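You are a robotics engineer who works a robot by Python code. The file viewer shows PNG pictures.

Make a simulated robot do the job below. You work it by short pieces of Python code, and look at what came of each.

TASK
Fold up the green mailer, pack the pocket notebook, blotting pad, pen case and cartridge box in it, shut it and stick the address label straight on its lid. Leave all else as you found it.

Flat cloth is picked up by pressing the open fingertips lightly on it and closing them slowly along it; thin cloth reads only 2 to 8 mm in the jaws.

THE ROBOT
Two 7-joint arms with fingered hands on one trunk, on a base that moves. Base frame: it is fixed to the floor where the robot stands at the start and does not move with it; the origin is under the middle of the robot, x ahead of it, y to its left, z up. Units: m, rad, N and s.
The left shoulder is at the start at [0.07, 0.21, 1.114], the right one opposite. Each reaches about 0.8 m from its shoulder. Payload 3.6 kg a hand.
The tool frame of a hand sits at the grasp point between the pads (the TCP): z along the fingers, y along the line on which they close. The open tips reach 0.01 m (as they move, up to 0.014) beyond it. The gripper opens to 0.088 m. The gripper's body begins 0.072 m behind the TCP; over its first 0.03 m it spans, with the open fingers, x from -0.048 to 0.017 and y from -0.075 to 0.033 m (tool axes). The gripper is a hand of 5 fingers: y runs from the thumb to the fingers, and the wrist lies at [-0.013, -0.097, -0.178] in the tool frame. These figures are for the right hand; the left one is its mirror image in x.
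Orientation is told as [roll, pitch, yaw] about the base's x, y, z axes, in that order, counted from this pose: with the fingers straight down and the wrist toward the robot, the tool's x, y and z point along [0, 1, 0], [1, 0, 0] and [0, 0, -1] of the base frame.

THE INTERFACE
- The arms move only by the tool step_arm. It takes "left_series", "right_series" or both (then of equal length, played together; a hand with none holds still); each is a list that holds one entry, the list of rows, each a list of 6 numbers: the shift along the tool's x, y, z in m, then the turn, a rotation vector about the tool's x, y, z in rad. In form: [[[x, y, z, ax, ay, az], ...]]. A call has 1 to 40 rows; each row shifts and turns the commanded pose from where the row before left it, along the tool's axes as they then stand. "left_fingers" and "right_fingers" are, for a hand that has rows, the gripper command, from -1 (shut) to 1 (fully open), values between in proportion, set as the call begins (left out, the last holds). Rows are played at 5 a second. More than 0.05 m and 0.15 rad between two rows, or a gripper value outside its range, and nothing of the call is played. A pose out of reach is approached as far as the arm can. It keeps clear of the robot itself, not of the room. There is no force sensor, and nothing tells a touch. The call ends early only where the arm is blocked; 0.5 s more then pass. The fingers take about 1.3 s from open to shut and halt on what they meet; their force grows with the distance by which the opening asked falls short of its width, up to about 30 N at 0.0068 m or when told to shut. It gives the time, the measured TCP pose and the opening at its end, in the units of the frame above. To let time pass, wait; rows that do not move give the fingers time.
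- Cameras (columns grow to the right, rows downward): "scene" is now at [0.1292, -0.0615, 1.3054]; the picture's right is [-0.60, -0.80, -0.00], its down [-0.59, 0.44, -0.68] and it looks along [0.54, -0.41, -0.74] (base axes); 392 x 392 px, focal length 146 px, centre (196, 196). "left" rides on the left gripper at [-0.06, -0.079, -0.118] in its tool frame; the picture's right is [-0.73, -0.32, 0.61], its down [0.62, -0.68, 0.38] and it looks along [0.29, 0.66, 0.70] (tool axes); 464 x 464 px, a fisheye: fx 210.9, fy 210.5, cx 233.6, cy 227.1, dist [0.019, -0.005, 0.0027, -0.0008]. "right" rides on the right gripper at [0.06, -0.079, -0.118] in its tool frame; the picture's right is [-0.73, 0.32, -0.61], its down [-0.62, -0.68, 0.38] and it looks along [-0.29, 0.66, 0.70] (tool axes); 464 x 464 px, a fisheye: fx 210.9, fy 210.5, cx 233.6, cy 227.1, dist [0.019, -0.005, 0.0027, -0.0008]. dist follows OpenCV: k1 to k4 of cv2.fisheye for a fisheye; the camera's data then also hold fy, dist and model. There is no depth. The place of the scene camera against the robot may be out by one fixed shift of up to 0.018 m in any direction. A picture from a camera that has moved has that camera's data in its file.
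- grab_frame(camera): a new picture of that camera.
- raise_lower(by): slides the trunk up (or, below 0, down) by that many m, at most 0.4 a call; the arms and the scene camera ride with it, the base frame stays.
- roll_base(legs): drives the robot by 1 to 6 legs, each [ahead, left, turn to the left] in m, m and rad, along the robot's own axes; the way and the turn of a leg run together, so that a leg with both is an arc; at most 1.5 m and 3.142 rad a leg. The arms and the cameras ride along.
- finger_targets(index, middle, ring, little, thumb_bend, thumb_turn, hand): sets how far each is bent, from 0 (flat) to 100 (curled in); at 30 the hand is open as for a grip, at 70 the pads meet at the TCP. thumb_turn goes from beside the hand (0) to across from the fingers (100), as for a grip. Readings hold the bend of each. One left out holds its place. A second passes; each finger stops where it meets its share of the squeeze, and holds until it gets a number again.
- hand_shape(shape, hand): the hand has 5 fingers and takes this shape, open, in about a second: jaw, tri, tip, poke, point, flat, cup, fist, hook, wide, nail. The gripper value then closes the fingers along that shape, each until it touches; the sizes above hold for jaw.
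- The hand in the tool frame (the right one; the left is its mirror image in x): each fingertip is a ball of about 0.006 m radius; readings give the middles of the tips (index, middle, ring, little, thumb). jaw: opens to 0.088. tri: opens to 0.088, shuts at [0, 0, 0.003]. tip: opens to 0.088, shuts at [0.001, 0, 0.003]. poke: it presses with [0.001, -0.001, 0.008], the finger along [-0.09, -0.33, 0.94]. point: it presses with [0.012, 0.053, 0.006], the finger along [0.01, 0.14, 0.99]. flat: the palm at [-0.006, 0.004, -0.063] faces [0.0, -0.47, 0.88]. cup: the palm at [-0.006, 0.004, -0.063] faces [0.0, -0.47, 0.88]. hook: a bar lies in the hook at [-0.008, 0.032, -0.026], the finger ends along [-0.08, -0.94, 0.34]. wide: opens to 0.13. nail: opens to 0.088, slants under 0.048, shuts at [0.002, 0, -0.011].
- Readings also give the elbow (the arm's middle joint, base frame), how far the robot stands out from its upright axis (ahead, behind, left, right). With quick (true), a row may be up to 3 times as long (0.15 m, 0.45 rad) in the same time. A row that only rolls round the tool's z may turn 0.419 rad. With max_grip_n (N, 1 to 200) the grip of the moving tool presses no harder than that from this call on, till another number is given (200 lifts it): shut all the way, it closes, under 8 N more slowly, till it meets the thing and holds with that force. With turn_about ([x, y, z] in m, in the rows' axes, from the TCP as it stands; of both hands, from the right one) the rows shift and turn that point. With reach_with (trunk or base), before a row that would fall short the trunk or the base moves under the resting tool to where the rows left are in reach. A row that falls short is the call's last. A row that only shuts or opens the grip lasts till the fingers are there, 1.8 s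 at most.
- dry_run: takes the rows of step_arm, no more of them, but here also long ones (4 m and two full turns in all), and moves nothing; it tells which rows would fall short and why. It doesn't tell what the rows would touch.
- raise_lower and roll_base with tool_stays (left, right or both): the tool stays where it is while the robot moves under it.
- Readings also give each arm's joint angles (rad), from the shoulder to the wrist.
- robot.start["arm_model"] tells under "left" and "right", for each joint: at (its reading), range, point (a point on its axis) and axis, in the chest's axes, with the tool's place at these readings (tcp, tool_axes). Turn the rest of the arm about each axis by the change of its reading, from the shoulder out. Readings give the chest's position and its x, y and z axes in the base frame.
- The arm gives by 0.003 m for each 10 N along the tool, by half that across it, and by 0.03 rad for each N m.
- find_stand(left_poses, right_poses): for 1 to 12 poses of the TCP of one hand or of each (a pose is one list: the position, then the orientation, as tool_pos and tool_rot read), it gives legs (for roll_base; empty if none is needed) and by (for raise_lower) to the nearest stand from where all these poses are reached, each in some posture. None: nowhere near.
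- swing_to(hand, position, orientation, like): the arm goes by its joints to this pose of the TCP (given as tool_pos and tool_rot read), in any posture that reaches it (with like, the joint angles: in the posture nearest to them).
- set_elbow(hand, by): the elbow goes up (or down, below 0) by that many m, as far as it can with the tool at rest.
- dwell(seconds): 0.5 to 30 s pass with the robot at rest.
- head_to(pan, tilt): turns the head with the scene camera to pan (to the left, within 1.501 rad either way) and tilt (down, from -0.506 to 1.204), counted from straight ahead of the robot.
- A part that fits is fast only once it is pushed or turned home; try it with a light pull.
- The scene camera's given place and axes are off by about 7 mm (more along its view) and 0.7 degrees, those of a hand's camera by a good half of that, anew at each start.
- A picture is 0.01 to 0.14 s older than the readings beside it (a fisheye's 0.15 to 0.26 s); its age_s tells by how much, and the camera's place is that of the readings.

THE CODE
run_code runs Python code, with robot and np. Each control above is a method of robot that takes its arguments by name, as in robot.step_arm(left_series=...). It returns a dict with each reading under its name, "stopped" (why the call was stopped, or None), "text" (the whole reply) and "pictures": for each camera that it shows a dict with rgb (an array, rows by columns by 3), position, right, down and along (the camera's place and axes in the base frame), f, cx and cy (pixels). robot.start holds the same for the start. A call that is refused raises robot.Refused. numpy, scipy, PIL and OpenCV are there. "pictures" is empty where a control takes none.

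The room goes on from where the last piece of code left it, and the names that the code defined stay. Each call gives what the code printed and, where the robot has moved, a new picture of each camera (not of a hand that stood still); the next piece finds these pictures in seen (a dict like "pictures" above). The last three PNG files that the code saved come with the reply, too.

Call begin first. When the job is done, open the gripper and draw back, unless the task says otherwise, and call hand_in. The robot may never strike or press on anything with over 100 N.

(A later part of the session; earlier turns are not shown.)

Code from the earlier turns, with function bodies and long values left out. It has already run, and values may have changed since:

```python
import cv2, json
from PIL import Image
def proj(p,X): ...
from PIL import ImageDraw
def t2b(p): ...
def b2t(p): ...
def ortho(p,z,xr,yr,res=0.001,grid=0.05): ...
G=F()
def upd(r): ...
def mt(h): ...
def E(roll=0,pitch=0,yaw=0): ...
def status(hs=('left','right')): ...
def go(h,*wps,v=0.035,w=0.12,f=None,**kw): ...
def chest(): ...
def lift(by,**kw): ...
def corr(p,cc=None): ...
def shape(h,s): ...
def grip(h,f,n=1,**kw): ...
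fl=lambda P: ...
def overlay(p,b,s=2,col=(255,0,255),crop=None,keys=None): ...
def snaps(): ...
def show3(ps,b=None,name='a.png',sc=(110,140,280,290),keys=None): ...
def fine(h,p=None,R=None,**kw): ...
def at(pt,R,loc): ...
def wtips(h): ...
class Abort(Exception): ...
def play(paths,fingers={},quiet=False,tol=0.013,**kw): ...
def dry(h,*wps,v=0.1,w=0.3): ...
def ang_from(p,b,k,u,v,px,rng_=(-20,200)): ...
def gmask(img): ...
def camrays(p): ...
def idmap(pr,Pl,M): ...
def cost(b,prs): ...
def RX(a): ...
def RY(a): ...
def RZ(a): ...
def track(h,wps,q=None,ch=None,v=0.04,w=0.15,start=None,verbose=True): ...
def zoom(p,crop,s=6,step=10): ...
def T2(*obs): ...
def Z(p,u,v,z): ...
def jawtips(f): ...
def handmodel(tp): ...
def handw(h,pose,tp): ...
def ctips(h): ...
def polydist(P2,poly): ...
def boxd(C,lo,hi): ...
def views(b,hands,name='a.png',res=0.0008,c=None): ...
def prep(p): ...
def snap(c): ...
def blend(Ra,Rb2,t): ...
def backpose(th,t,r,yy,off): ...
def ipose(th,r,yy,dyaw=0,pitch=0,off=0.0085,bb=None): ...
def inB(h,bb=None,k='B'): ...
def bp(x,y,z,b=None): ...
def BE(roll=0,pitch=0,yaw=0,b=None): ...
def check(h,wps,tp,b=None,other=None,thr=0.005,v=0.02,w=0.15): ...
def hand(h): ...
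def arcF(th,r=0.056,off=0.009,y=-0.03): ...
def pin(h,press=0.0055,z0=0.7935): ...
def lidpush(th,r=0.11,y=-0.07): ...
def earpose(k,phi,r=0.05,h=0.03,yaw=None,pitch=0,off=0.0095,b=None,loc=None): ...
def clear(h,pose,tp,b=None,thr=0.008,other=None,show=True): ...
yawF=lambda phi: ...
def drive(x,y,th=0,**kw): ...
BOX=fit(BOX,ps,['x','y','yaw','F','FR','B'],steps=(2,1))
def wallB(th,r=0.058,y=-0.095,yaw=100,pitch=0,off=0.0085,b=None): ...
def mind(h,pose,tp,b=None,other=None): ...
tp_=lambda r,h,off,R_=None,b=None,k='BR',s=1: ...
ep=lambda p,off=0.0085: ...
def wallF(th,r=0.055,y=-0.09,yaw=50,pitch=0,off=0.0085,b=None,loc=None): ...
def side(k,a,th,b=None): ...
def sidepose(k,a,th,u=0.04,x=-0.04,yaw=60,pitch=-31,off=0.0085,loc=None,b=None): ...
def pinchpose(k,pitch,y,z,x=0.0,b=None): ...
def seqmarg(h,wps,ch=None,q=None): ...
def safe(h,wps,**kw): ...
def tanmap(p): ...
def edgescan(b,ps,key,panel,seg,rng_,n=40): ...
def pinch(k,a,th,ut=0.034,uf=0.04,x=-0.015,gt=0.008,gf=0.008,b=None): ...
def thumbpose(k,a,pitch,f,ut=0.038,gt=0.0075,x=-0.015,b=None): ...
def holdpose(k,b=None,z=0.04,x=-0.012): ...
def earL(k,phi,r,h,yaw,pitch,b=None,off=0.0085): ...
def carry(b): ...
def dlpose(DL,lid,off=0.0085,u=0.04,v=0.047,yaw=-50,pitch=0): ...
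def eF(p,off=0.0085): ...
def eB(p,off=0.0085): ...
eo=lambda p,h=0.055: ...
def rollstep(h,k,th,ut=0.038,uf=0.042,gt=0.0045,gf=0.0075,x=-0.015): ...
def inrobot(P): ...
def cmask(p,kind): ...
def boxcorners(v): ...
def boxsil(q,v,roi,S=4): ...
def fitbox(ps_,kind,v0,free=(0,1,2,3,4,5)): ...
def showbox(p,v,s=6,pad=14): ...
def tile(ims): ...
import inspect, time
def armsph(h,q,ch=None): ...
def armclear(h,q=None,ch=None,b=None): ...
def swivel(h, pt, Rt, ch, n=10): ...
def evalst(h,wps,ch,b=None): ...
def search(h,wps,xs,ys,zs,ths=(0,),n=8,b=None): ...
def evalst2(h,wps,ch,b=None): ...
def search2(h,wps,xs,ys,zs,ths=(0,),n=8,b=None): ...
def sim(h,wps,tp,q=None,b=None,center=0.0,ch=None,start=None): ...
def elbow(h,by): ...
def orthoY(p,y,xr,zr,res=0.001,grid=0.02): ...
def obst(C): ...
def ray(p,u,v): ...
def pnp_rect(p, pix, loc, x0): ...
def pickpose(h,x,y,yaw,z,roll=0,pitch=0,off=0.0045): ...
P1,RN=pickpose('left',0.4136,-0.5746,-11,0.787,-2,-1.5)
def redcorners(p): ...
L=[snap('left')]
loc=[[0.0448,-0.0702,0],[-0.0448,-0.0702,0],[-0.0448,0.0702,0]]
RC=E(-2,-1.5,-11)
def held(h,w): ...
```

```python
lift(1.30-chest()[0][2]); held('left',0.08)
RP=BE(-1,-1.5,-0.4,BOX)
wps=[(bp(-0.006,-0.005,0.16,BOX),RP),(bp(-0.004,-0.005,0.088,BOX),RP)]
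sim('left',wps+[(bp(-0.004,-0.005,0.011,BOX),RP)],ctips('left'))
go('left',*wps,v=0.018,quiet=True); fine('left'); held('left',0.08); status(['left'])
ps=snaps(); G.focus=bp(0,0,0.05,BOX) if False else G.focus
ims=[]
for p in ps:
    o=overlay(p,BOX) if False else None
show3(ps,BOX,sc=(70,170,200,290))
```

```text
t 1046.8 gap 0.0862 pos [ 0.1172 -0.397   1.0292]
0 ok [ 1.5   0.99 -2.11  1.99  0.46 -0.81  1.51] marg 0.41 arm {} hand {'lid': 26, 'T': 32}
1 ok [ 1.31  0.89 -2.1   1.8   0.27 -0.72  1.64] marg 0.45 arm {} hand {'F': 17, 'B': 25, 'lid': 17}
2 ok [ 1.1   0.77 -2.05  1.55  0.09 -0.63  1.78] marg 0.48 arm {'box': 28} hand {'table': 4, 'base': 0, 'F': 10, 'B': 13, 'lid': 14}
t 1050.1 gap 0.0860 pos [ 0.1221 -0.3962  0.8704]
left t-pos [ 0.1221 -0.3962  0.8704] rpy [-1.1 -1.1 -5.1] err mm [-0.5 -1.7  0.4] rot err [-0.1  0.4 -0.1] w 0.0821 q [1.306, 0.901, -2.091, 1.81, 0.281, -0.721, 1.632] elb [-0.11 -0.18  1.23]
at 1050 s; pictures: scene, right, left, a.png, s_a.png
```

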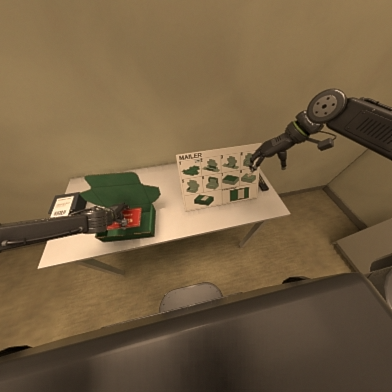

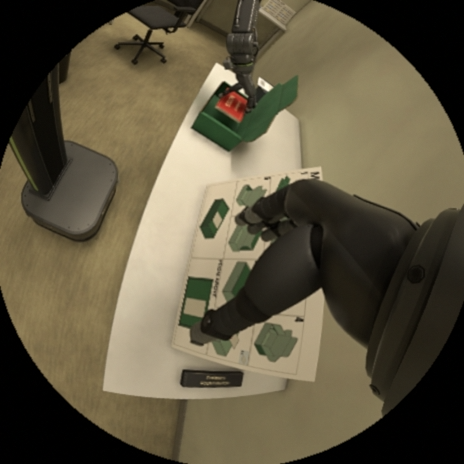

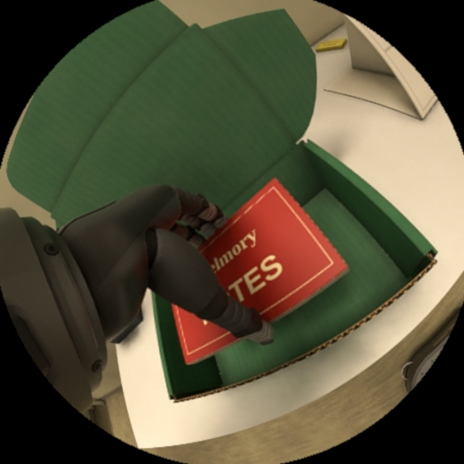

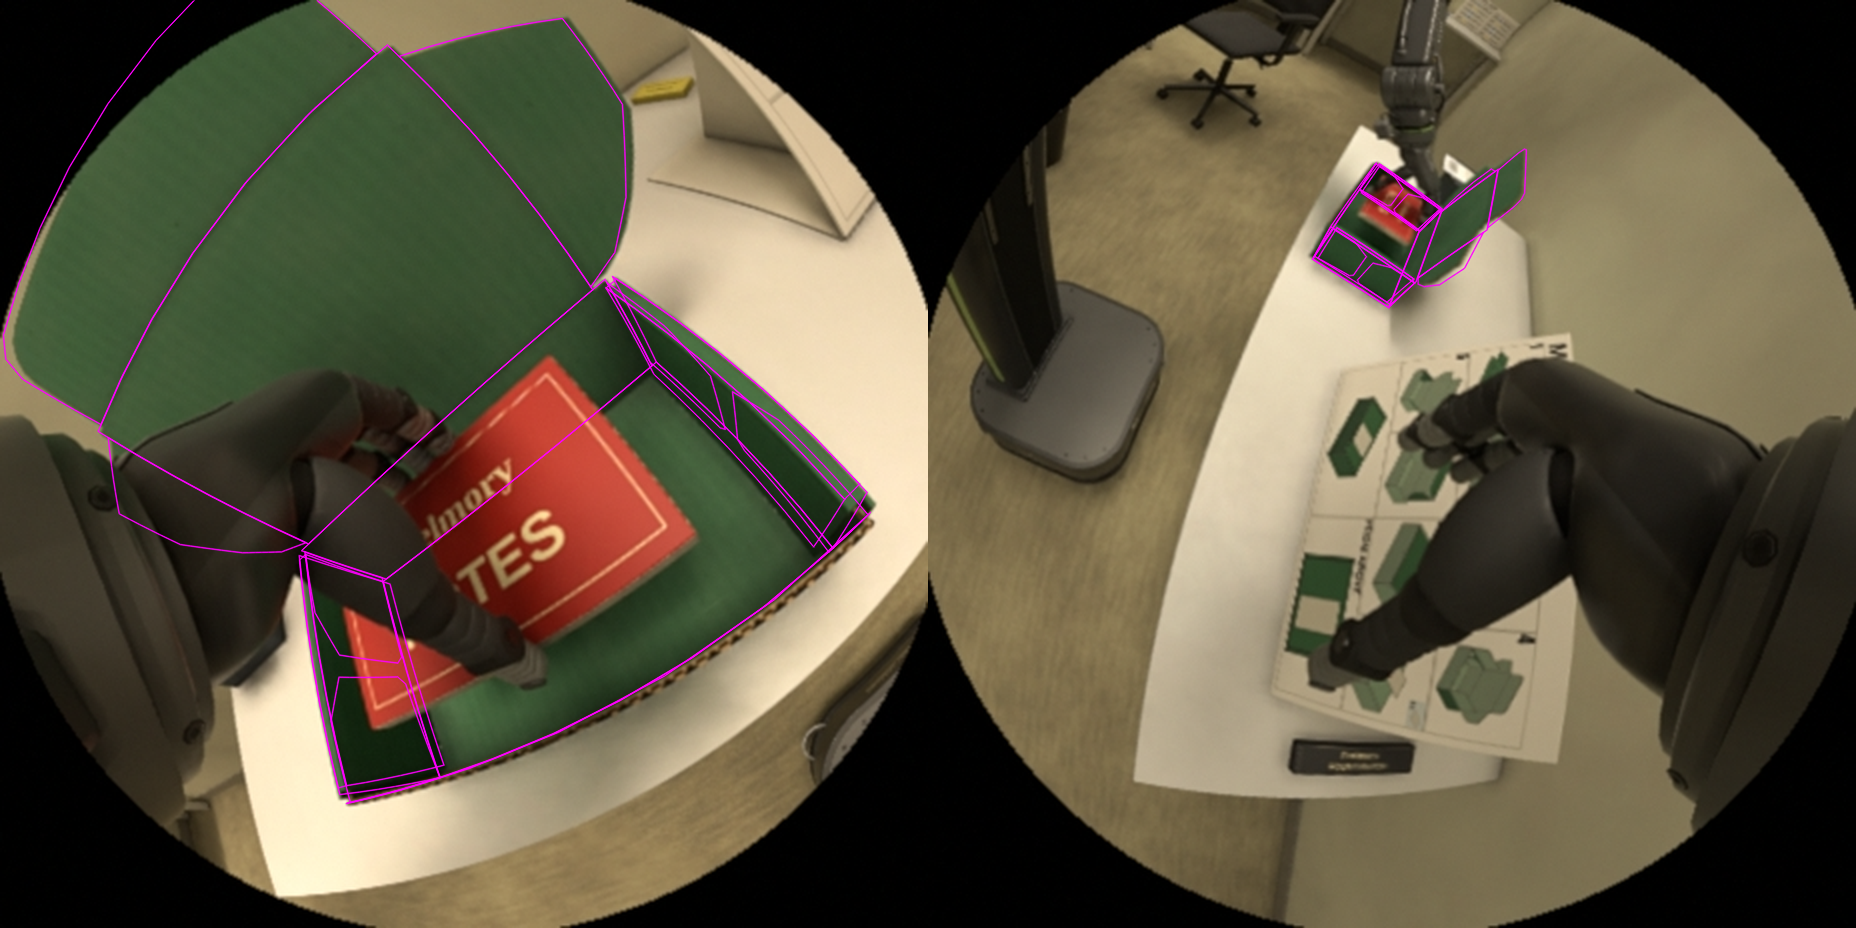

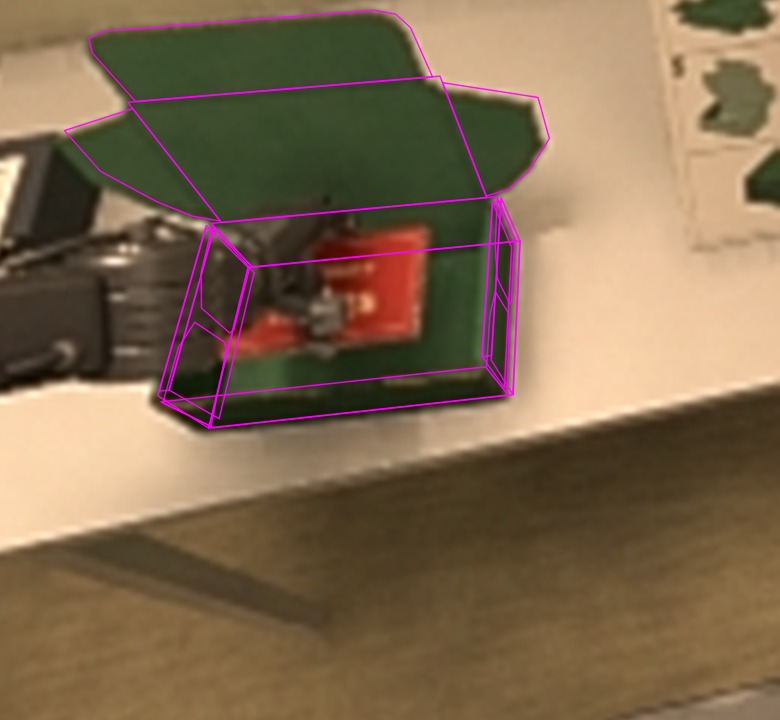

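```python
go('left',(bp(-0.002,-0.005,0.03,BOX),RP),v=0.012,quiet=True); held('left',0.08)
go('left',(bp(0.002,-0.005,0.0105,BOX),RP),v=0.005); print(wtips('left').round(4).tolist())
grip('left',0.52,n=5); print(G.r['left_grip_width'],ctips('left').round(4).tolist())
go('left',(bp(0.0,-0.005,0.03,BOX),RP),v=0.006,quiet=True)
go('left',(bp(-0.006,-0.005,0.13,BOX),RP),v=0.02)
ps=snaps(); show3(ps,BOX,sc=(70,170,200,290))
```

```text
t 1051.6 gap 0.0860 pos [ 0.1243 -0.3967  0.8091]
left t-pos [ 0.1284 -0.3969  0.7922] rpy [-1.2 -1.  -5.1] err mm [-0.2 -1.9 -0.3] rot err [-0.2  0.5 -0.1] w 0.0821 q [1.103, 0.77, -2.039, 1.538, 0.127, -0.611, 1.742] elb [-0.1  -0.21  1.18]
[[0.175, -0.4058, 0.7908], [0.1759, -0.392, 0.7892], [0.1775, -0.3778, 0.7907], [0.1678, -0.3635, 0.8035], [0.0777, -0.3925, 0.7902]]
0.0972 [[0.0051, 0.0521, 0.0009], [-0.0086, 0.0568, 0.0004], [-0.024, 0.0553, -0.0038], [-0.0367, 0.0533, -0.0202], [-0.0, -0.0548, -0.0017]]
left t-pos [ 0.1219 -0.3941  0.9109] rpy [-1.1 -1.1 -5.2] err mm [ 1.3  0.2 -1.1] rot err [-0.1  0.4 -0.2] w 0.0972 q [1.424, 0.958, -2.119, 1.913, 0.382, -0.757, 1.562] elb [-0.11 -0.17  1.26]
at 1059 s; pictures: scene, left, a.png, s_a.png
```

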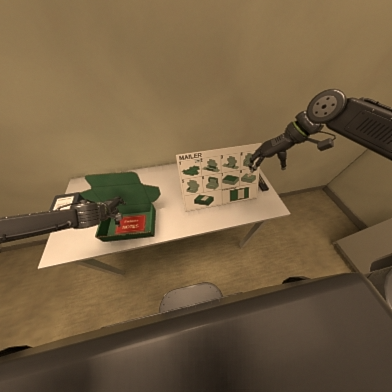

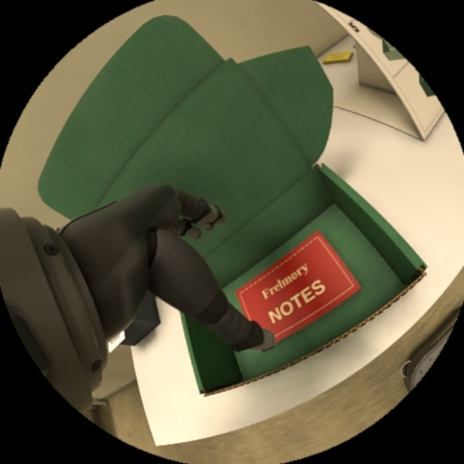

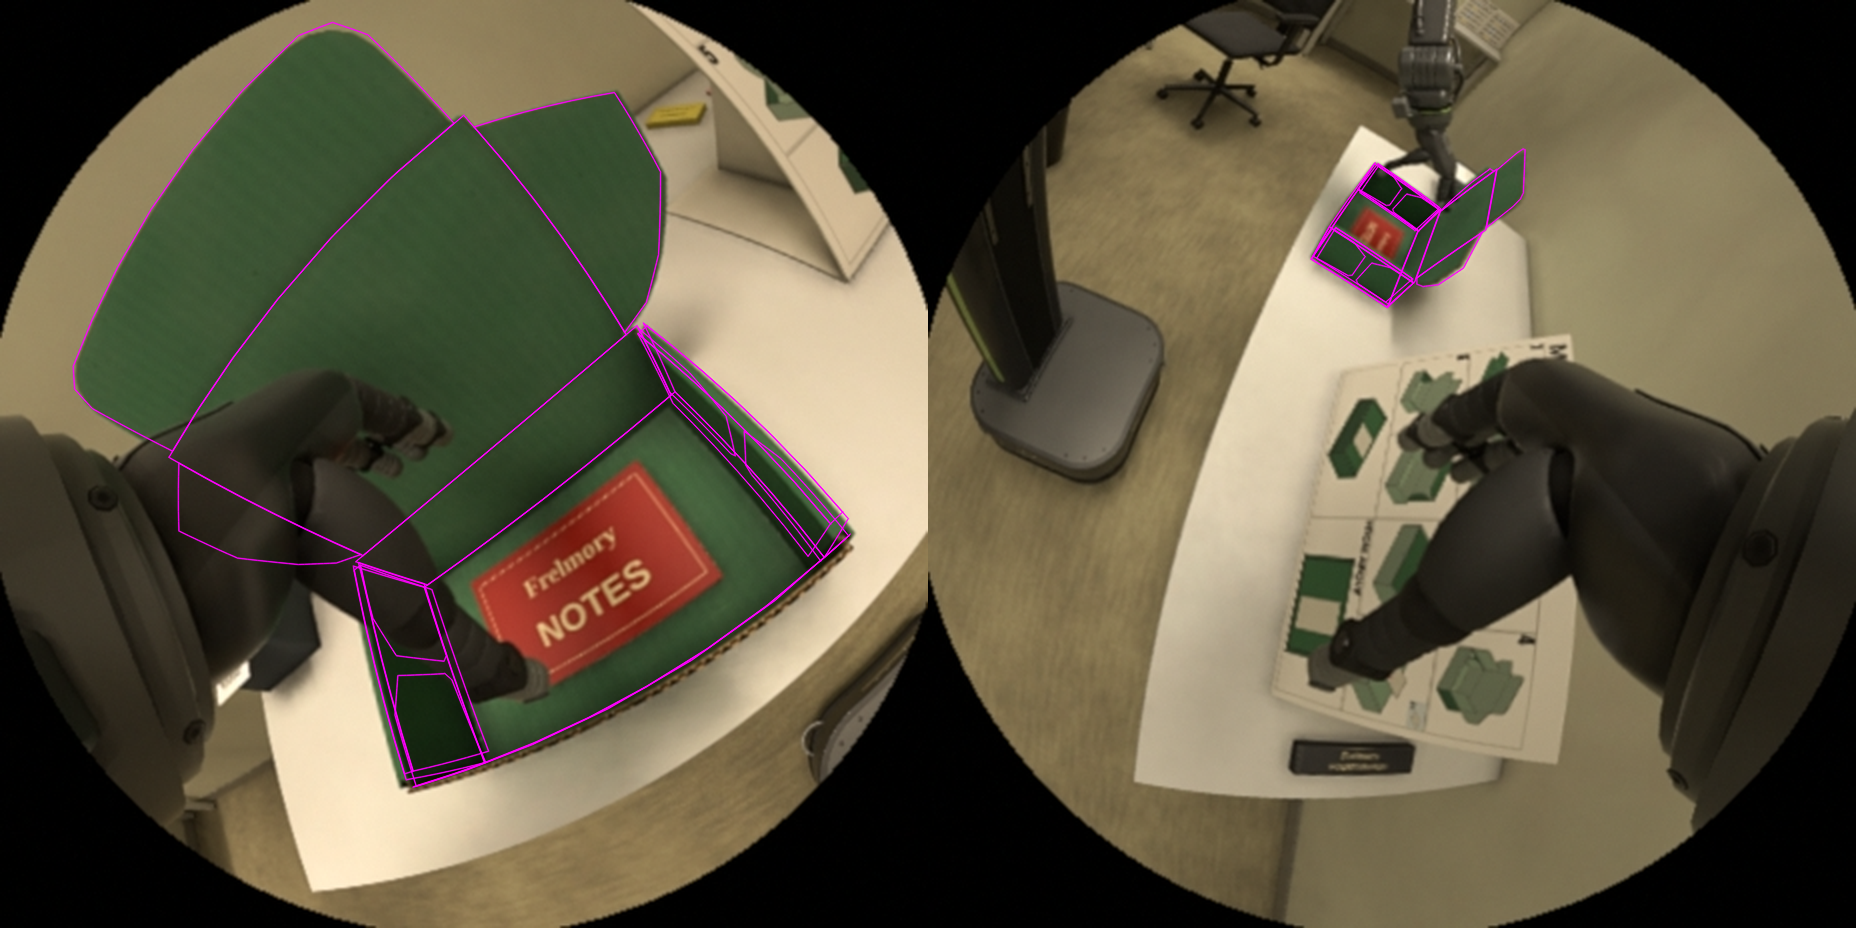

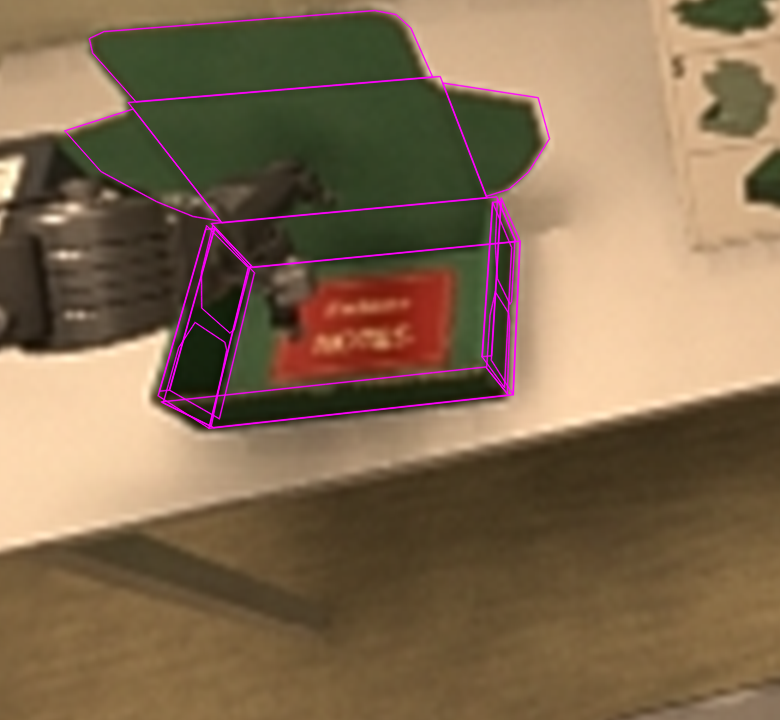

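```python
def boxortho(p,z,b=None,res=0.0005,xr=(-0.1,0.1),yr=(-0.14,0.14),gain=1.2):
    b=b or BOX; xs=np.arange(xr[1],xr[0],-res); ys=np.arange(yr[1],yr[0],-res); Y,X=np.meshgrid(ys,xs)
    P=np.stack([X.ravel(),Y.ravel(),np.full(X.size,z)],1)@RZ(b['yaw']).T+[b['x'],b['y'],b['z']]
    uv=proj(corr(p),t2b(P)).astype(np.float32).reshape(X.shape+(2,))
    im=Image.fromarray(np.clip(cv2.remap(p['rgb'],uv[...,0],uv[...,1],cv2.INTER_CUBIC)*gain,0,255).astype(np.uint8)); d=ImageDraw.Draw(im,'RGBA')
    for x in np.arange(np.ceil(xr[0]/.02)*.02,xr[1],0.02):
        v=(xr[1]-x)/res; d.line([(0,v),(im.width,v)],fill=(255,255,255,50)); d.text((2,v-11),'%.2f'%x,fill=(0,200,255,255))
    for y in np.arange(np.ceil(yr[0]/.02)*.02,yr[1],0.02):
        u=(yr[1]-y)/res; d.line([(u,0),(u,im.height)],fill=(255,255,255,50)); d.text((u+2,2),'%.2f'%y,fill=(0,200,255,255))
    return np.array(im)
A0=boxortho(ps[1],0.0135)
shape('left','jaw'); grip('left',0.6,n=4); tp=ctips('left'); th=tp[4]*[-1,1,1]
Rn=BE(0,-12,0,BOX)
def thp(x,y,z): return (bp(x,y,z,BOX)-Rn@th,Rn)
wps=[thp(-0.056,0,0.09),thp(-0.056,0,0.0095),thp(-0.036,0,0.0095),thp(-0.040,0,0.012),thp(-0.045,0,0.13)]
sim('left',wps,tp); print(((wps[1][0]+(tp*[-1,1,1])@Rn.T)[:,2]-0.782).round(4))
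Image.fromarray(A0).save('a.png')
```

```text
0 ok [ 1.2   0.98 -2.04  1.92 -0.09 -0.84  1.83] marg 0.49 arm {} hand {'F': 19, 'lid': 32}
1 ok [ 1.01  0.84 -2.01  1.65 -0.29 -0.77  2.01] marg 0.53 arm {'box': 29} hand {'table': 4, 'base': 1, 'F': 1, 'B': 31, 'lid': 32}
2 ok [ 1.03  0.81 -2.01  1.58 -0.25 -0.73  2.  ] marg 0.56 arm {'box': 24} hand {'table': 4, 'base': 1, 'F': 19, 'B': 11, 'lid': 16}
3 ok [ 1.03  0.82 -2.01  1.6  -0.25 -0.74  1.99] marg 0.55 arm {'box': 27} hand {'table': 7, 'base': 4, 'F': 17, 'B': 15, 'lid': 19}
4 ok [ 1.32  1.02 -2.05  1.99  0.04 -0.85  1.74] marg 0.51 arm {'box': 46} hand {'table': 27, 'base': 23, 'F': 18, 'B': 17, 'lid': 18}
[0.0261 0.0253 0.0293 0.042  0.0095]
at 1061 s; pictures: scene, left, a.png
```

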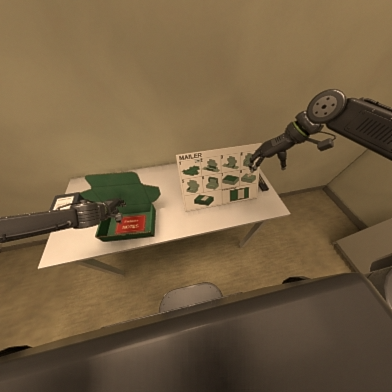

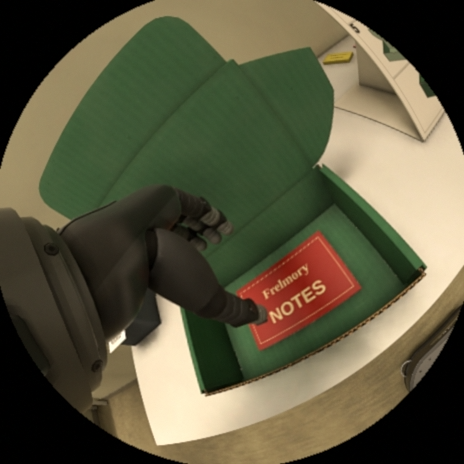

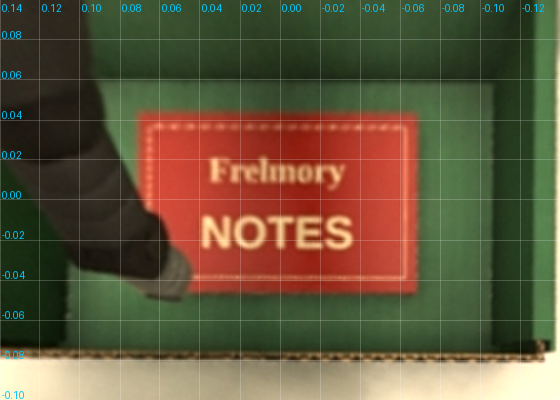

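```python
Rn=BE(0,-10,0,BOX)
go('left',thp(-0.055,0.0,0.09),v=0.02,quiet=True); go('left',thp(-0.0555,0.0,0.03),v=0.012,quiet=True); fine('left')
go('left',thp(-0.0555,0.0,0.0098),v=0.005); go('left',thp(-0.035,0.0,0.0098),v=0.004)
go('left',thp(-0.040,0,0.013),thp(-0.042,0,0.03),v=0.006,quiet=True); go('left',thp(-0.046,0,0.14),v=0.025)
p=snap('left'); Image.fromarray(boxortho(p,0.0135)).save('a.png')
```

```text
left t-pos [ 0.1166 -0.3878  0.8014] rpy [ 0.3 -9.8 -4.6] err mm [3.7 0.7 0.4] rot err [0.4 0.2 0. ] w 0.0689 q [1.026, 0.841, -2.005, 1.639, -0.201, -0.74, 1.939] elb [-0.12 -0.2   1.17]
left t-pos [ 0.1349 -0.389   0.8013] rpy [ 0.3 -9.8 -4.6] err mm [1.6 1.1 0.3] rot err [0.4 0.2 0. ] w 0.0689 q [1.054, 0.806, -2.016, 1.578, -0.168, -0.702, 1.937] elb [-0.11 -0.2   1.18]
left t-pos [ 0.1246 -0.3902  0.9313] rpy [ 0.3 -9.8 -4.6] err mm [ 2.2 -1.   0.1] rot err [0.4 0.2 0. ] w 0.0689 q [1.372, 1.028, -2.063, 2.007, 0.143, -0.846, 1.672] elb [-0.13 -0.16  1.25]
at 1070 s; pictures: scene, left, a.png
```

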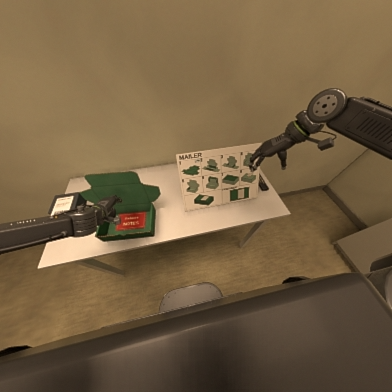

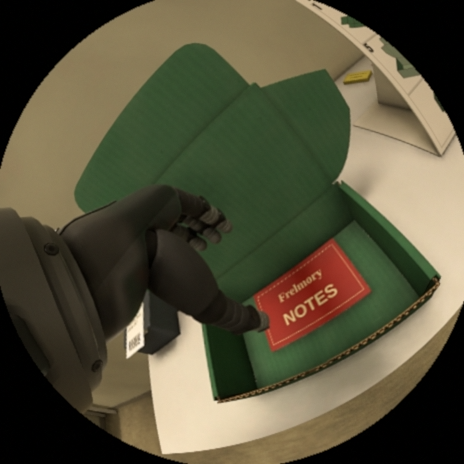

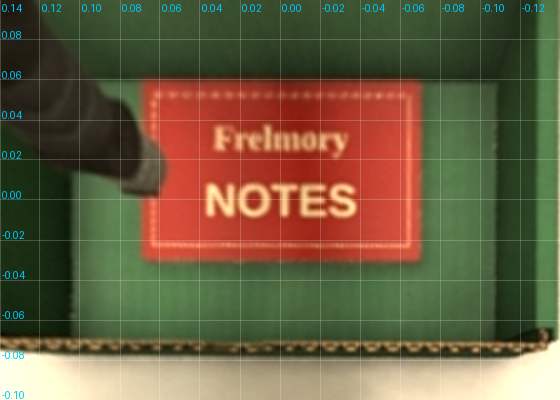

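```python
JT=np.array(jawtips(0.6)); t0=time.time()
for (x,y,yaw) in [(0.4454,-0.9971,20),(0.450,-1.045,20),(0.44,-0.9971,50)]:
    po=(np.array([x,y,0.788]),E(0,0,yaw)); po2=(np.array([x,y,0.81]),E(0,0,yaw))
    print(x,y,yaw,{k:v for k,v in mind('right',po,JT).items() if v<80},{k:v for k,v in mind('right',po2,JT).items() if v<80})
    search2('right',[po],(-0.06,),(-0.78,-0.9),(1.2,1.3),(0,-0.3),n=3)
print(time.time()-t0)
```

```text
0.4454 -0.9971 20 {'table': -2, 'card': 33, 'stand': 28, 'wall': 38} {'table': 20, 'card': 22, 'stand': 33, 'wall': 38}
-0.02 (-0.06, -0.9, 1.2, 0) [0.58] {'card': -3, 'box': 457, 'wall': 115, 'table': 102, 'disp': 859} [ 1.13  0.68 -1.77  1.76  0.47 -0.84  1.21] elb [ 0.24 -1.28  1.09]
-0.11 (-0.06, -0.9, 1.2, -0.3) [0.67] {'card': -17, 'box': 457, 'wall': 115, 'table': 102, 'disp': 859} [ 1.2   0.27 -1.84  1.47  0.64 -0.74  1.02] elb [ 0.2  -1.25  1.08]
-0.11 (-0.06, -0.9, 1.3, 0) [0.63] {'card': -17, 'box': 457, 'wall': 115, 'table': 102, 'disp': 859} [ 1.04  0.52 -1.94  1.44  0.27 -0.62  1.43] elb [ 0.24 -1.24  1.15]
0.45 -1.045 20 {'table': -2, 'card': 36, 'stand': 28, 'wall': 33} {'table': 20, 'card': 26, 'stand': 34, 'wall': 33}
0.15 (-0.06, -0.9, 1.2, 0) [0.67] {'card': 23, 'box': 504, 'wall': 111, 'table': 102, 'disp': 907} [ 1.13  0.8  -1.77  1.76  0.5  -0.74  1.13] elb [ 0.22 -1.31  1.1 ]
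0.09 (-0.06, -0.9, 1.2, -0.3) [0.72] {'card': 14, 'box': 504, 'wall': 111, 'table': 102, 'disp': 907} [ 1.22  0.37 -1.84  1.48  0.7  -0.67  0.92] elb [ 0.18 -1.28  1.09]
0.09 (-0.06, -0.9, 1.3, 0) [0.64] {'card': 13, 'box': 504, 'wall': 111, 'table': 102, 'disp': 907} [ 1.04  0.63 -1.92  1.44  0.27 -0.54  1.38] elb [ 0.23 -1.27  1.16]
0.44 -0.9971 50 {'table': -2, 'card': 60, 'stand': 18, 'wall': 44} {'table': 20, 'card': 49, 'stand': 24, 'wall': 44}
0.19 (-0.06, -0.9, 1.2, 0) [0.83] {'card': 28, 'box': 489, 'wall': 96, 'table': 102, 'disp': 883} [ 1.05  0.74 -1.62  1.66  0.98 -0.58  0.23] elb [ 0.22 -1.29  1.08]
0.09 (-0.06, -0.9, 1.2, -0.3) [0.7] {'card': 14, 'box': 489, 'wall': 96, 'table': 102, 'disp': 883} [ 1.19  0.3  -1.78  1.35  1.29 -0.54 -0.04] elb [ 0.19 -1.26  1.08]
0.09 (-0.06, -0.9, 1.3, 0) [0.69] {'card': 13, 'box': 489, 'wall': 96, 'table': 102, 'disp': 883} [ 1.03  0.56 -1.88  1.33  0.97 -0.28  0.29] elb [ 0.24 -1.25  1.15]
1.8085007667541504
at 1070 s; pictures: none, as the robot has not moved
```

```python
def legclear(ch):
    out=[]
    for lg in [(0.08,-1.17),(0.49,-1.16),(0.06,-0.05)]:
        d=(np.array(lg)-ch[:2])@RZ(np.degrees(ch[3]))[:2,:2]; out.append(np.hypot(max(d[0]-0.21,-0.3-d[0],0),max(abs(d[1])-0.23,0))-0.025)
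    return min(out)
t0=time.time(); res=[]
for yaw in (15,25):
  res=[]
  po=(np.array([0.4454,-1.0,0.788]),E(0,0,yaw))
  for th in (0.0,0.3,0.6,0.9,1.2):
    for bx in (-0.25,-0.18,-0.1,-0.02,0.06,0.14):
      for by in (-0.9,-1.05,-1.2,-1.3,-1.4,-1.48):
        for bz in (1.1,1.2):
            ch=(bx,by,bz,th)
            if legclear(np.array(ch))<0.02: continue
            sh=np.array(ch[:3])+RZ(np.degrees(th))@[0.069,-0.213,0]; wr=po[0]+po[1]@[-0.013,-0.097,-0.178]
            if np.linalg.norm(sh-wr)>0.575: continue
            e=evalst2('right',[po],ch)
            if e: res.append((e[0],ch,e))
  res.sort(key=lambda s:-s[0])
  for s in res[:6]: print(yaw,round(s[0],2),s[1],'leg %.2f'%legclear(np.array(s[1])),s[2][1],s[2][2],s[2][3][0].round(2),'elb',armsph('right',s[2][3][0],s[1])[2][3].round(2))
print(time.time()-t0, G.r['stands out'])
```

```text
15 0.23 (0.06, -1.48, 1.1, 0.9) leg 0.02 [0.23] {'card': 34, 'box': 451, 'wall': 65, 'table': 102, 'disp': 856} [ 1.65 -0.09 -2.26  1.08  1.32 -1.18  1.98] elb [ 0.41 -1.29  1.11]
15 0.23 (0.06, -1.48, 1.2, 1.2) leg 0.06 [0.25] {'card': 34, 'box': 451, 'wall': 34, 'table': 102, 'disp': 856} [ 1.5   0.28 -2.32  1.26  1.09 -1.14  2.27] elb [ 0.45 -1.24  1.16]
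15 0.22 (-0.02, -1.48, 1.1, 1.2) leg 0.09 [0.22] {'card': 34, 'box': 451, 'wall': 58, 'table': 102, 'disp': 856} [ 1.69  0.51 -2.23  1.38  1.13 -1.19  2.02] elb [ 0.42 -1.28  1.12]
15 0.21 (-0.1, -1.4, 1.1, 1.2) leg 0.04 [0.23] {'card': 31, 'box': 451, 'wall': 79, 'table': 102, 'disp': 856} [ 1.67  0.87 -2.16  1.58  0.94 -1.19  1.92] elb [ 0.4  -1.29  1.11]
15 0.21 (-0.02, -1.48, 1.2, 1.2) leg 0.09 [0.24] {'card': 31, 'box': 451, 'wall': 72, 'table': 102, 'disp': 856} [ 1.32  0.48 -1.97  1.14  0.87 -1.17  1.98] elb [ 0.41 -1.28  1.12]
15 0.2 (-0.1, -1.4, 1.2, 1.2) leg 0.04 [0.2] {'card': 30, 'box': 451, 'wall': 96, 'table': 102, 'disp': 856} [ 1.06  0.83 -1.54  1.36  0.6  -1.22  1.79] elb [ 0.38 -1.3   1.09]
25 0.29 (-0.02, -1.48, 1.1, 1.2) leg 0.09 [0.29] {'card': 44, 'box': 468, 'wall': 45, 'table': 102, 'disp': 866} [ 1.68  0.58 -2.21  1.44  1.03 -1.12  1.9 ] elb [ 0.44 -1.29  1.11]
25 0.29 (0.06, -1.48, 1.1, 0.9) leg 0.02 [0.32] {'card': 43, 'box': 468, 'wall': 49, 'table': 102, 'disp': 866} [ 1.67 -0.03 -2.24  1.18  1.23 -1.09  1.9 ] elb [ 0.43 -1.3   1.11]
25 0.29 (0.06, -1.48, 1.2, 0.9) leg 0.02 [0.29] {'card': 43, 'box': 468, 'wall': 63, 'table': 102, 'disp': 866} [ 1.27 -0.03 -1.96  0.9   0.84 -1.13  1.79] elb [ 0.42 -1.31  1.1 ]
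25 0.28 (-0.02, -1.48, 1.2, 1.2) leg 0.09 [0.29] {'card': 42, 'box': 468, 'wall': 57, 'table': 102, 'disp': 866} [ 1.25  0.56 -1.84  1.21  0.73 -1.13  1.83] elb [ 0.42 -1.3   1.11]
25 0.27 (-0.1, -1.4, 1.1, 1.2) leg 0.04 [0.27] {'card': 43, 'box': 468, 'wall': 69, 'table': 102, 'disp': 866} [ 1.58  0.96 -2.01  1.62  0.84 -1.14  1.74] elb [ 0.41 -1.31  1.09]
25 0.27 (-0.02, -1.48, 1.1, 0.9) leg 0.07 [0.31] {'card': 40, 'box': 468, 'wall': 94, 'table': 102, 'disp': 866} [ 1.53  0.13 -2.01  1.02  1.07 -1.11  1.63] elb [ 0.39 -1.32  1.07]
18.058563232421875 [0.557, 0.267, 0.533, 0.57]
at 1070 s; pictures: none, as the robot has not moved
```

```python
wps=[([0.11,-0.39,1.03],E(0,0,-20)),([0.10,-0.34,1.12],E(0,10,-65))]
sim('left',wps,ctips('left')); go('left',*wps,v=0.025); status(['right'])
drive(-0.30,-0.89,0); drive(-0.07,-0.89,0); status()
print({h:armclear(h) for h in ('left','right')})
```

```text
0 ok [ 1.85  1.11 -2.22  2.11  0.9  -0.71  0.98] marg 0.35 arm {} hand {'lid': 34, 'T': 38}
1 ok [ 2.1   1.14 -2.19  1.83  2.02 -1.   -0.63] marg 0.26 arm {} hand {}
left t-pos [ 0.1033 -0.34    1.122 ] rpy [  0.1  10.  -64.8] err mm [3.3 0.  2. ] rot err [-0.  -0.1  0.2] w 0.0689 q [1.927, 1.182, -1.983, 1.827, 1.941, -1.056, -0.606] elb [-0.17 -0.13  1.34]
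right t-pos [ 0.0685 -0.9586  1.1211] rpy [-0.1 10.1 71.9] err mm [-0.1 -0.5 -0.9] rot err [ 0.1 -0.  -0. ] w 0.0821 q [1.396, 1.374, -1.342, 1.831, 1.894, -1.309, -0.838] elb [-0.22 -1.12  1.3 ]
base [-0.3006 -0.8911  0.016 ] chest [-0.2961 -0.8918  1.3063] []
base [-0.075  -0.8909 -0.011 ] chest [-0.0677 -0.893   1.3054] []
left t-pos [ 0.4098 -0.62    1.1204] rpy [  0.    9.9 -65.5] err mm [0. 0. 0.] rot err [0. 0. 0.] w 0.0689 q [1.925, 1.182, -1.983, 1.826, 1.943, -1.056, -0.607] elb [ 0.14 -0.41  1.34]
right t-pos [ 0.3684 -1.2375  1.1212] rpy [-0.  10.2 71.3] err mm [0. 0. 0.] rot err [0. 0. 0.] w 0.0821 q [1.396, 1.374, -1.342, 1.831, 1.894, -1.309, -0.838] elb [ 0.08 -1.4   1.3 ]
{'left': {'card': 216, 'box': 215, 'wall': 100, 'table': 444, 'disp': 498}, 'right': {'card': 251, 'box': 598, 'wall': 138, 'table': 452, 'disp': 1024}}
at 1080 s; pictures: scene, right, left
```

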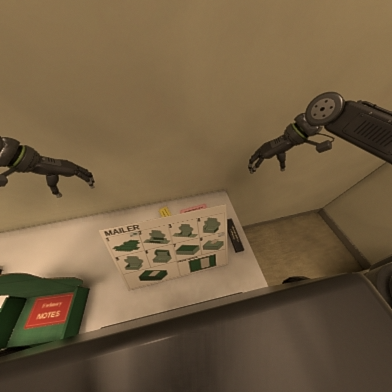

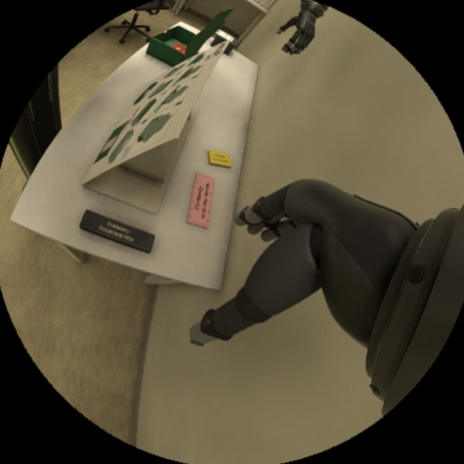

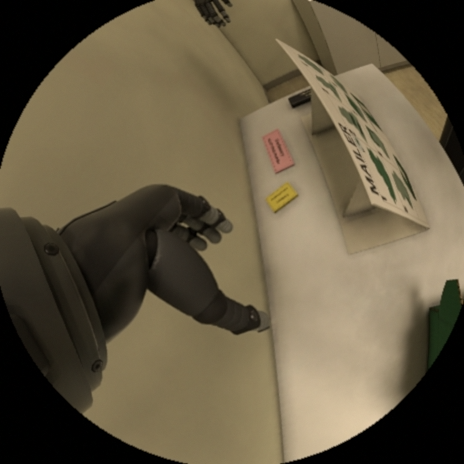

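```python
JT=ctips('right')
wps=[([0.44,-1.18,0.98],E(0,0,55))]
sim('right',wps,JT); go('right',*wps,v=0.025)
lift(1.21-chest()[0][2],tool_stays='left'); status()
wps=[([0.44,-1.11,0.83],E(0,0,50))]
sim('right',wps,JT); go('right',*wps,v=0.02); print({h:armclear(h) for h in ('left','right')})
pB=snaps()
a=ortho(corr(pB[2]),0.786,(0.33,0.55),(-1.23,-0.88),res=0.0005,grid=0.02)
b_=ortho(corr(pB[1]),0.786,(0.33,0.55),(-1.23,-0.88),res=0.0005,grid=0.02)
Image.fromarray(np.hstack([np.array(a),np.array(b_)])).save('a.png')
```

```text
0 ok [ 1.14  1.15 -1.47  1.62  1.79 -0.74 -0.71] marg 0.17 arm {'wall': 91} hand {}
right t-pos [ 0.4397 -1.1799  0.9817] rpy [ 0.2  0.  54.9] err mm [-0.3  0.1  1.7] rot err [ 0.1  0.1 -0.1] w 0.0821 q [1.152, 1.159, -1.454, 1.648, 1.784, -0.764, -0.679] elb [ 0.13 -1.37  1.24]
left t-pos [ 0.4103 -0.6199  1.1222] rpy [  0.    9.9 -65.5] err mm [0. 0. 0.] rot err [0. 0. 0.] w 0.0689 q [2.084, 1.154, -1.897, 1.766, 2.044, -1.267, -0.567] elb [ 0.14 -0.41  1.28]
right t-pos [ 0.4404 -1.1788  0.8954] rpy [ 0.1 -0.1 54.9] err mm [0. 0. 0.] rot err [0. 0. 0.] w 0.0821 q [1.148, 1.154, -1.457, 1.641, 1.785, -0.759, -0.686] elb [ 0.13 -1.37  1.15]
0 ok [ 1.09  0.99 -1.57  1.65  1.45 -0.56 -0.3 ] marg 0.70 arm {'card': 92, 'wall': 92} hand {'wall': 39}
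right t-pos [ 0.439  -1.1114  0.8308] rpy [ 0.   0.1 50.2] err mm [-1.  -1.4  0.8] rot err [-0.   0.   0.2] w 0.0821 q [1.068, 0.997, -1.543, 1.655, 1.44, -0.576, -0.297] elb [ 0.16 -1.35  1.12]
{'left': {'card': 217, 'box': 157, 'wall': 100, 'table': 368, 'disp': 446}, 'right': {'card': 91, 'box': 555, 'wall': 97, 'table': 145, 'disp': 990}}
at 1086 s; pictures: scene, right, a.png
```

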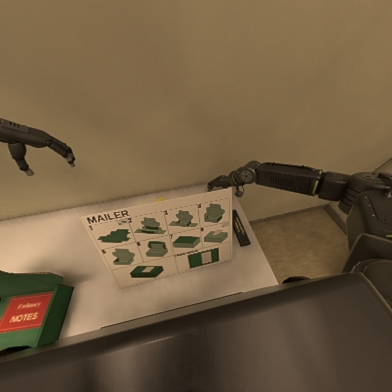

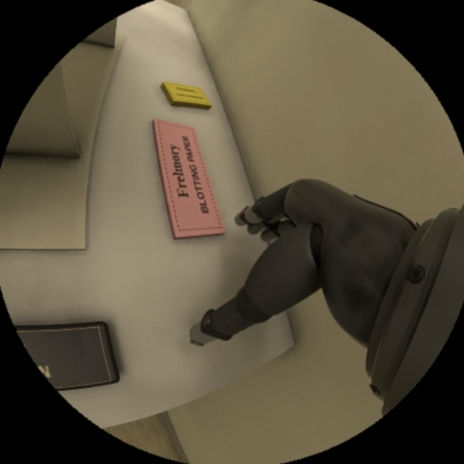

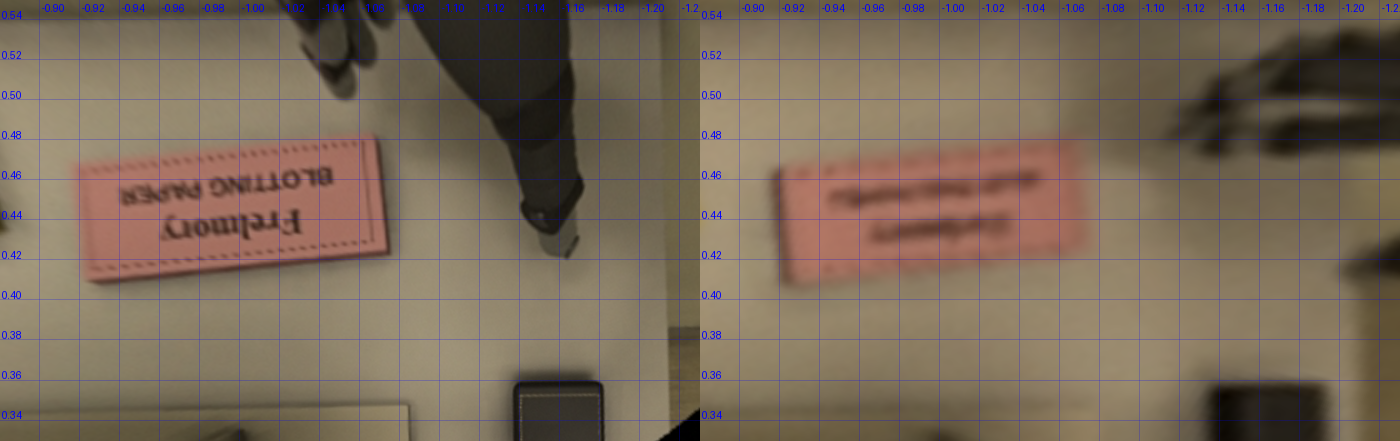

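```python
shape('right','jaw'); grip('right',1,n=2); JT=ctips('right')
for yaw in (20,27,34):
    R1=E(0,0,yaw); print(yaw)
    sim('right',[([0.450,-1.09,0.808],R1),([0.450,-1.04,0.805],R1),([0.450,-1.04,0.789],R1),([0.455,-1.11,0.789],E(0,0,yaw+22))],JT)
```

```text
20
0 ok [ 0.91  0.9  -1.42  1.74  0.64 -0.74  0.77] marg 0.67 arm {'card': 43} hand {'table': 18, 'wall': 29}
1 ok [ 0.89  0.79 -1.42  1.73  0.55 -0.83  0.86] marg 0.58 arm {'card': 12} hand {'table': 15, 'card': 28, 'stand': 33, 'wall': 29}
2 ok [ 0.87  0.77 -1.42  1.69  0.53 -0.8   0.86] marg 0.61 arm {'card': 15} hand {'table': -1, 'card': 36, 'stand': 29, 'wall': 29}
3 ok [ 1.09  0.91 -1.69  1.53  1.3  -0.43 -0.05] marg 0.72 arm {'card': 34, 'wall': 89} hand {'table': -1, 'stand': 32, 'wall': 22}
27
0 ok [ 0.95  0.92 -1.47  1.71  0.77 -0.65  0.59] marg 0.76 arm {'card': 53, 'wall': 99} hand {'table': 18, 'wall': 28}
1 ok [ 0.93  0.8  -1.45  1.71  0.66 -0.75  0.7 ] marg 0.67 arm {'card': 21} hand {'table': 15, 'card': 34, 'stand': 31, 'wall': 28}
2 ok [ 0.9   0.78 -1.46  1.67  0.64 -0.71  0.7 ] marg 0.70 arm {'card': 24} hand {'table': -1, 'stand': 26, 'wall': 28}
3 ok [ 1.11  0.9  -1.7   1.48  1.57 -0.44 -0.39] marg 0.80 arm {'card': 43, 'wall': 82} hand {'table': -1, 'stand': 37, 'wall': 23}
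34
0 ok [ 1.    0.92 -1.52  1.67  0.93 -0.58  0.37] marg 0.83 arm {'card': 63, 'wall': 98} hand {'table': 18, 'wall': 27}
1 ok [ 0.97  0.81 -1.5   1.68  0.8  -0.66  0.51] marg 0.75 arm {'card': 30} hand {'table': 15, 'stand': 33, 'wall': 27}
2 ok [ 0.95  0.79 -1.5   1.64  0.78 -0.63  0.51] marg 0.78 arm {'card': 33} hand {'table': -1, 'stand': 29, 'wall': 27}
3 ok [ 1.09  0.88 -1.65  1.43  1.76 -0.51 -0.69] marg 0.87 arm {'card': 52, 'wall': 75} hand {'table': -1, 'wall': 25}
at 1087 s; pictures: scene
```

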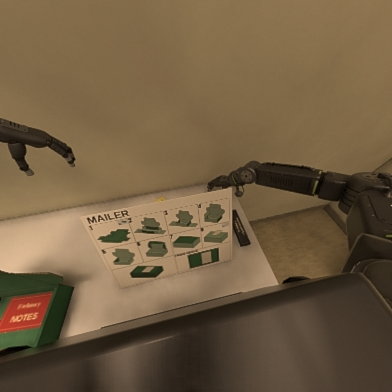

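```python
R1=E(0,0,30)
go('right',([0.4515,-1.09,0.808],R1),([0.4515,-1.04,0.804],R1),v=0.012); print(armclear('right'))
go('right',([0.4515,-1.04,0.7895],R1),v=0.005,quiet=True); fine('right'); status(['right']); print(wtips('right').round(4).tolist())
grip('right',-0.2,n=8,max_grip_n=8); print(G.r['right_grip_width'],wtips('right').round(4).tolist()); status(['right'])
```

```text
right t-pos [ 0.4529 -1.0397  0.8035] rpy [-0.2  0.1 30.3] err mm [ 1.4  0.3 -0.5] rot err [-0.3 -0.   0.3] w 0.0821 q [0.955, 0.798, -1.475, 1.689, 0.723, -0.714, 0.609] elb [ 0.19 -1.3   1.08]
{'card': 23, 'box': 510, 'wall': 103, 'table': 119, 'disp': 910}
right t-pos [ 0.4518 -1.0398  0.789 ] rpy [-0.2  0.1 30.4] err mm [ 0.3  0.2 -0.5] rot err [-0.2 -0.1  0.4] w 0.082 q [0.929, 0.785, -1.477, 1.658, 0.7, -0.686, 0.611] elb [ 0.19 -1.3   1.07]
[[0.4891, -1.0121, 0.7861], [0.4998, -1.0236, 0.7866], [0.5063, -1.0348, 0.7884], [0.5125, -1.0468, 0.8061], [0.4094, -1.0653, 0.7883]]
0.0546 [[0.4813, -1.0166, 0.7854], [0.4862, -1.031, 0.7861], [0.4903, -1.0443, 0.7886], [0.4964, -1.0539, 0.7988], [0.4242, -1.0558, 0.7868]]
right t-pos [ 0.4521 -1.0399  0.7886] rpy [-0.3  0.2 29.9] err mm [ 0.6  0.1 -0.9] rot err [-0.3  0.  -0.1] w 0.0546 q [0.925, 0.784, -1.471, 1.658, 0.689, -0.691, 0.623] elb [ 0.19 -1.3   1.07]
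at 1093 s; pictures: scene, right
```

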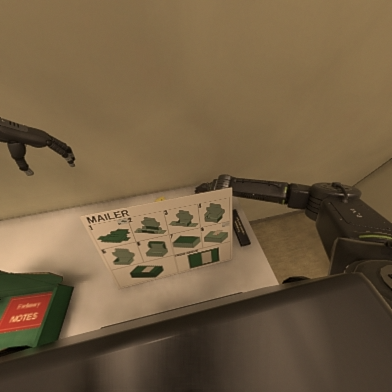

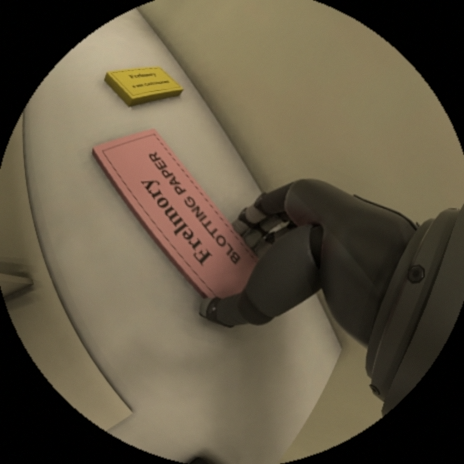

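```python
go('right',([0.450,-1.115,0.7915],E(0,0,44)),v=0.007,w=0.05); print(G.r['right_grip_width'],wtips('right').round(4).tolist())
go('right',([0.450,-1.115,0.790],E(0,0,44)),v=0.007,quiet=True)
grip('right',1,n=5)
go('right',([0.445,-1.115,0.83],E(0,0,40)),v=0.012); print(armclear('right'))
pB=snaps()
a=ortho(corr(pB[2]),0.7875,(0.33,0.55),(-1.23,-0.92),res=0.0004,grid=0.02)
a.save('a.png')
```

```text
right t-pos [ 0.4496 -1.1152  0.7922] rpy [-0.1  0.1 44.1] err mm [-0.4 -0.2  0.7] rot err [-0.1  0.   0.1] w 0.0536 q [1.07, 0.935, -1.646, 1.553, 1.344, -0.454, -0.141] elb [ 0.17 -1.34  1.11]
0.0536 [[0.474, -1.085, 0.7894], [0.4816, -1.0989, 0.7886], [0.4876, -1.1101, 0.7922], [0.496, -1.118, 0.8023], [0.4265, -1.1375, 0.7903]]
right t-pos [ 0.444  -1.1163  0.8294] rpy [-0.1  0.3 40. ] err mm [-1.  -1.3 -0.6] rot err [-0.3  0.1 -0. ] w 0.0834 q [1.105, 1.007, -1.604, 1.696, 1.19, -0.545, 0.091] elb [ 0.16 -1.35  1.13]
{'card': 81, 'box': 554, 'wall': 102, 'table': 145, 'disp': 988}
at 1103 s; pictures: scene, right, a.png
```

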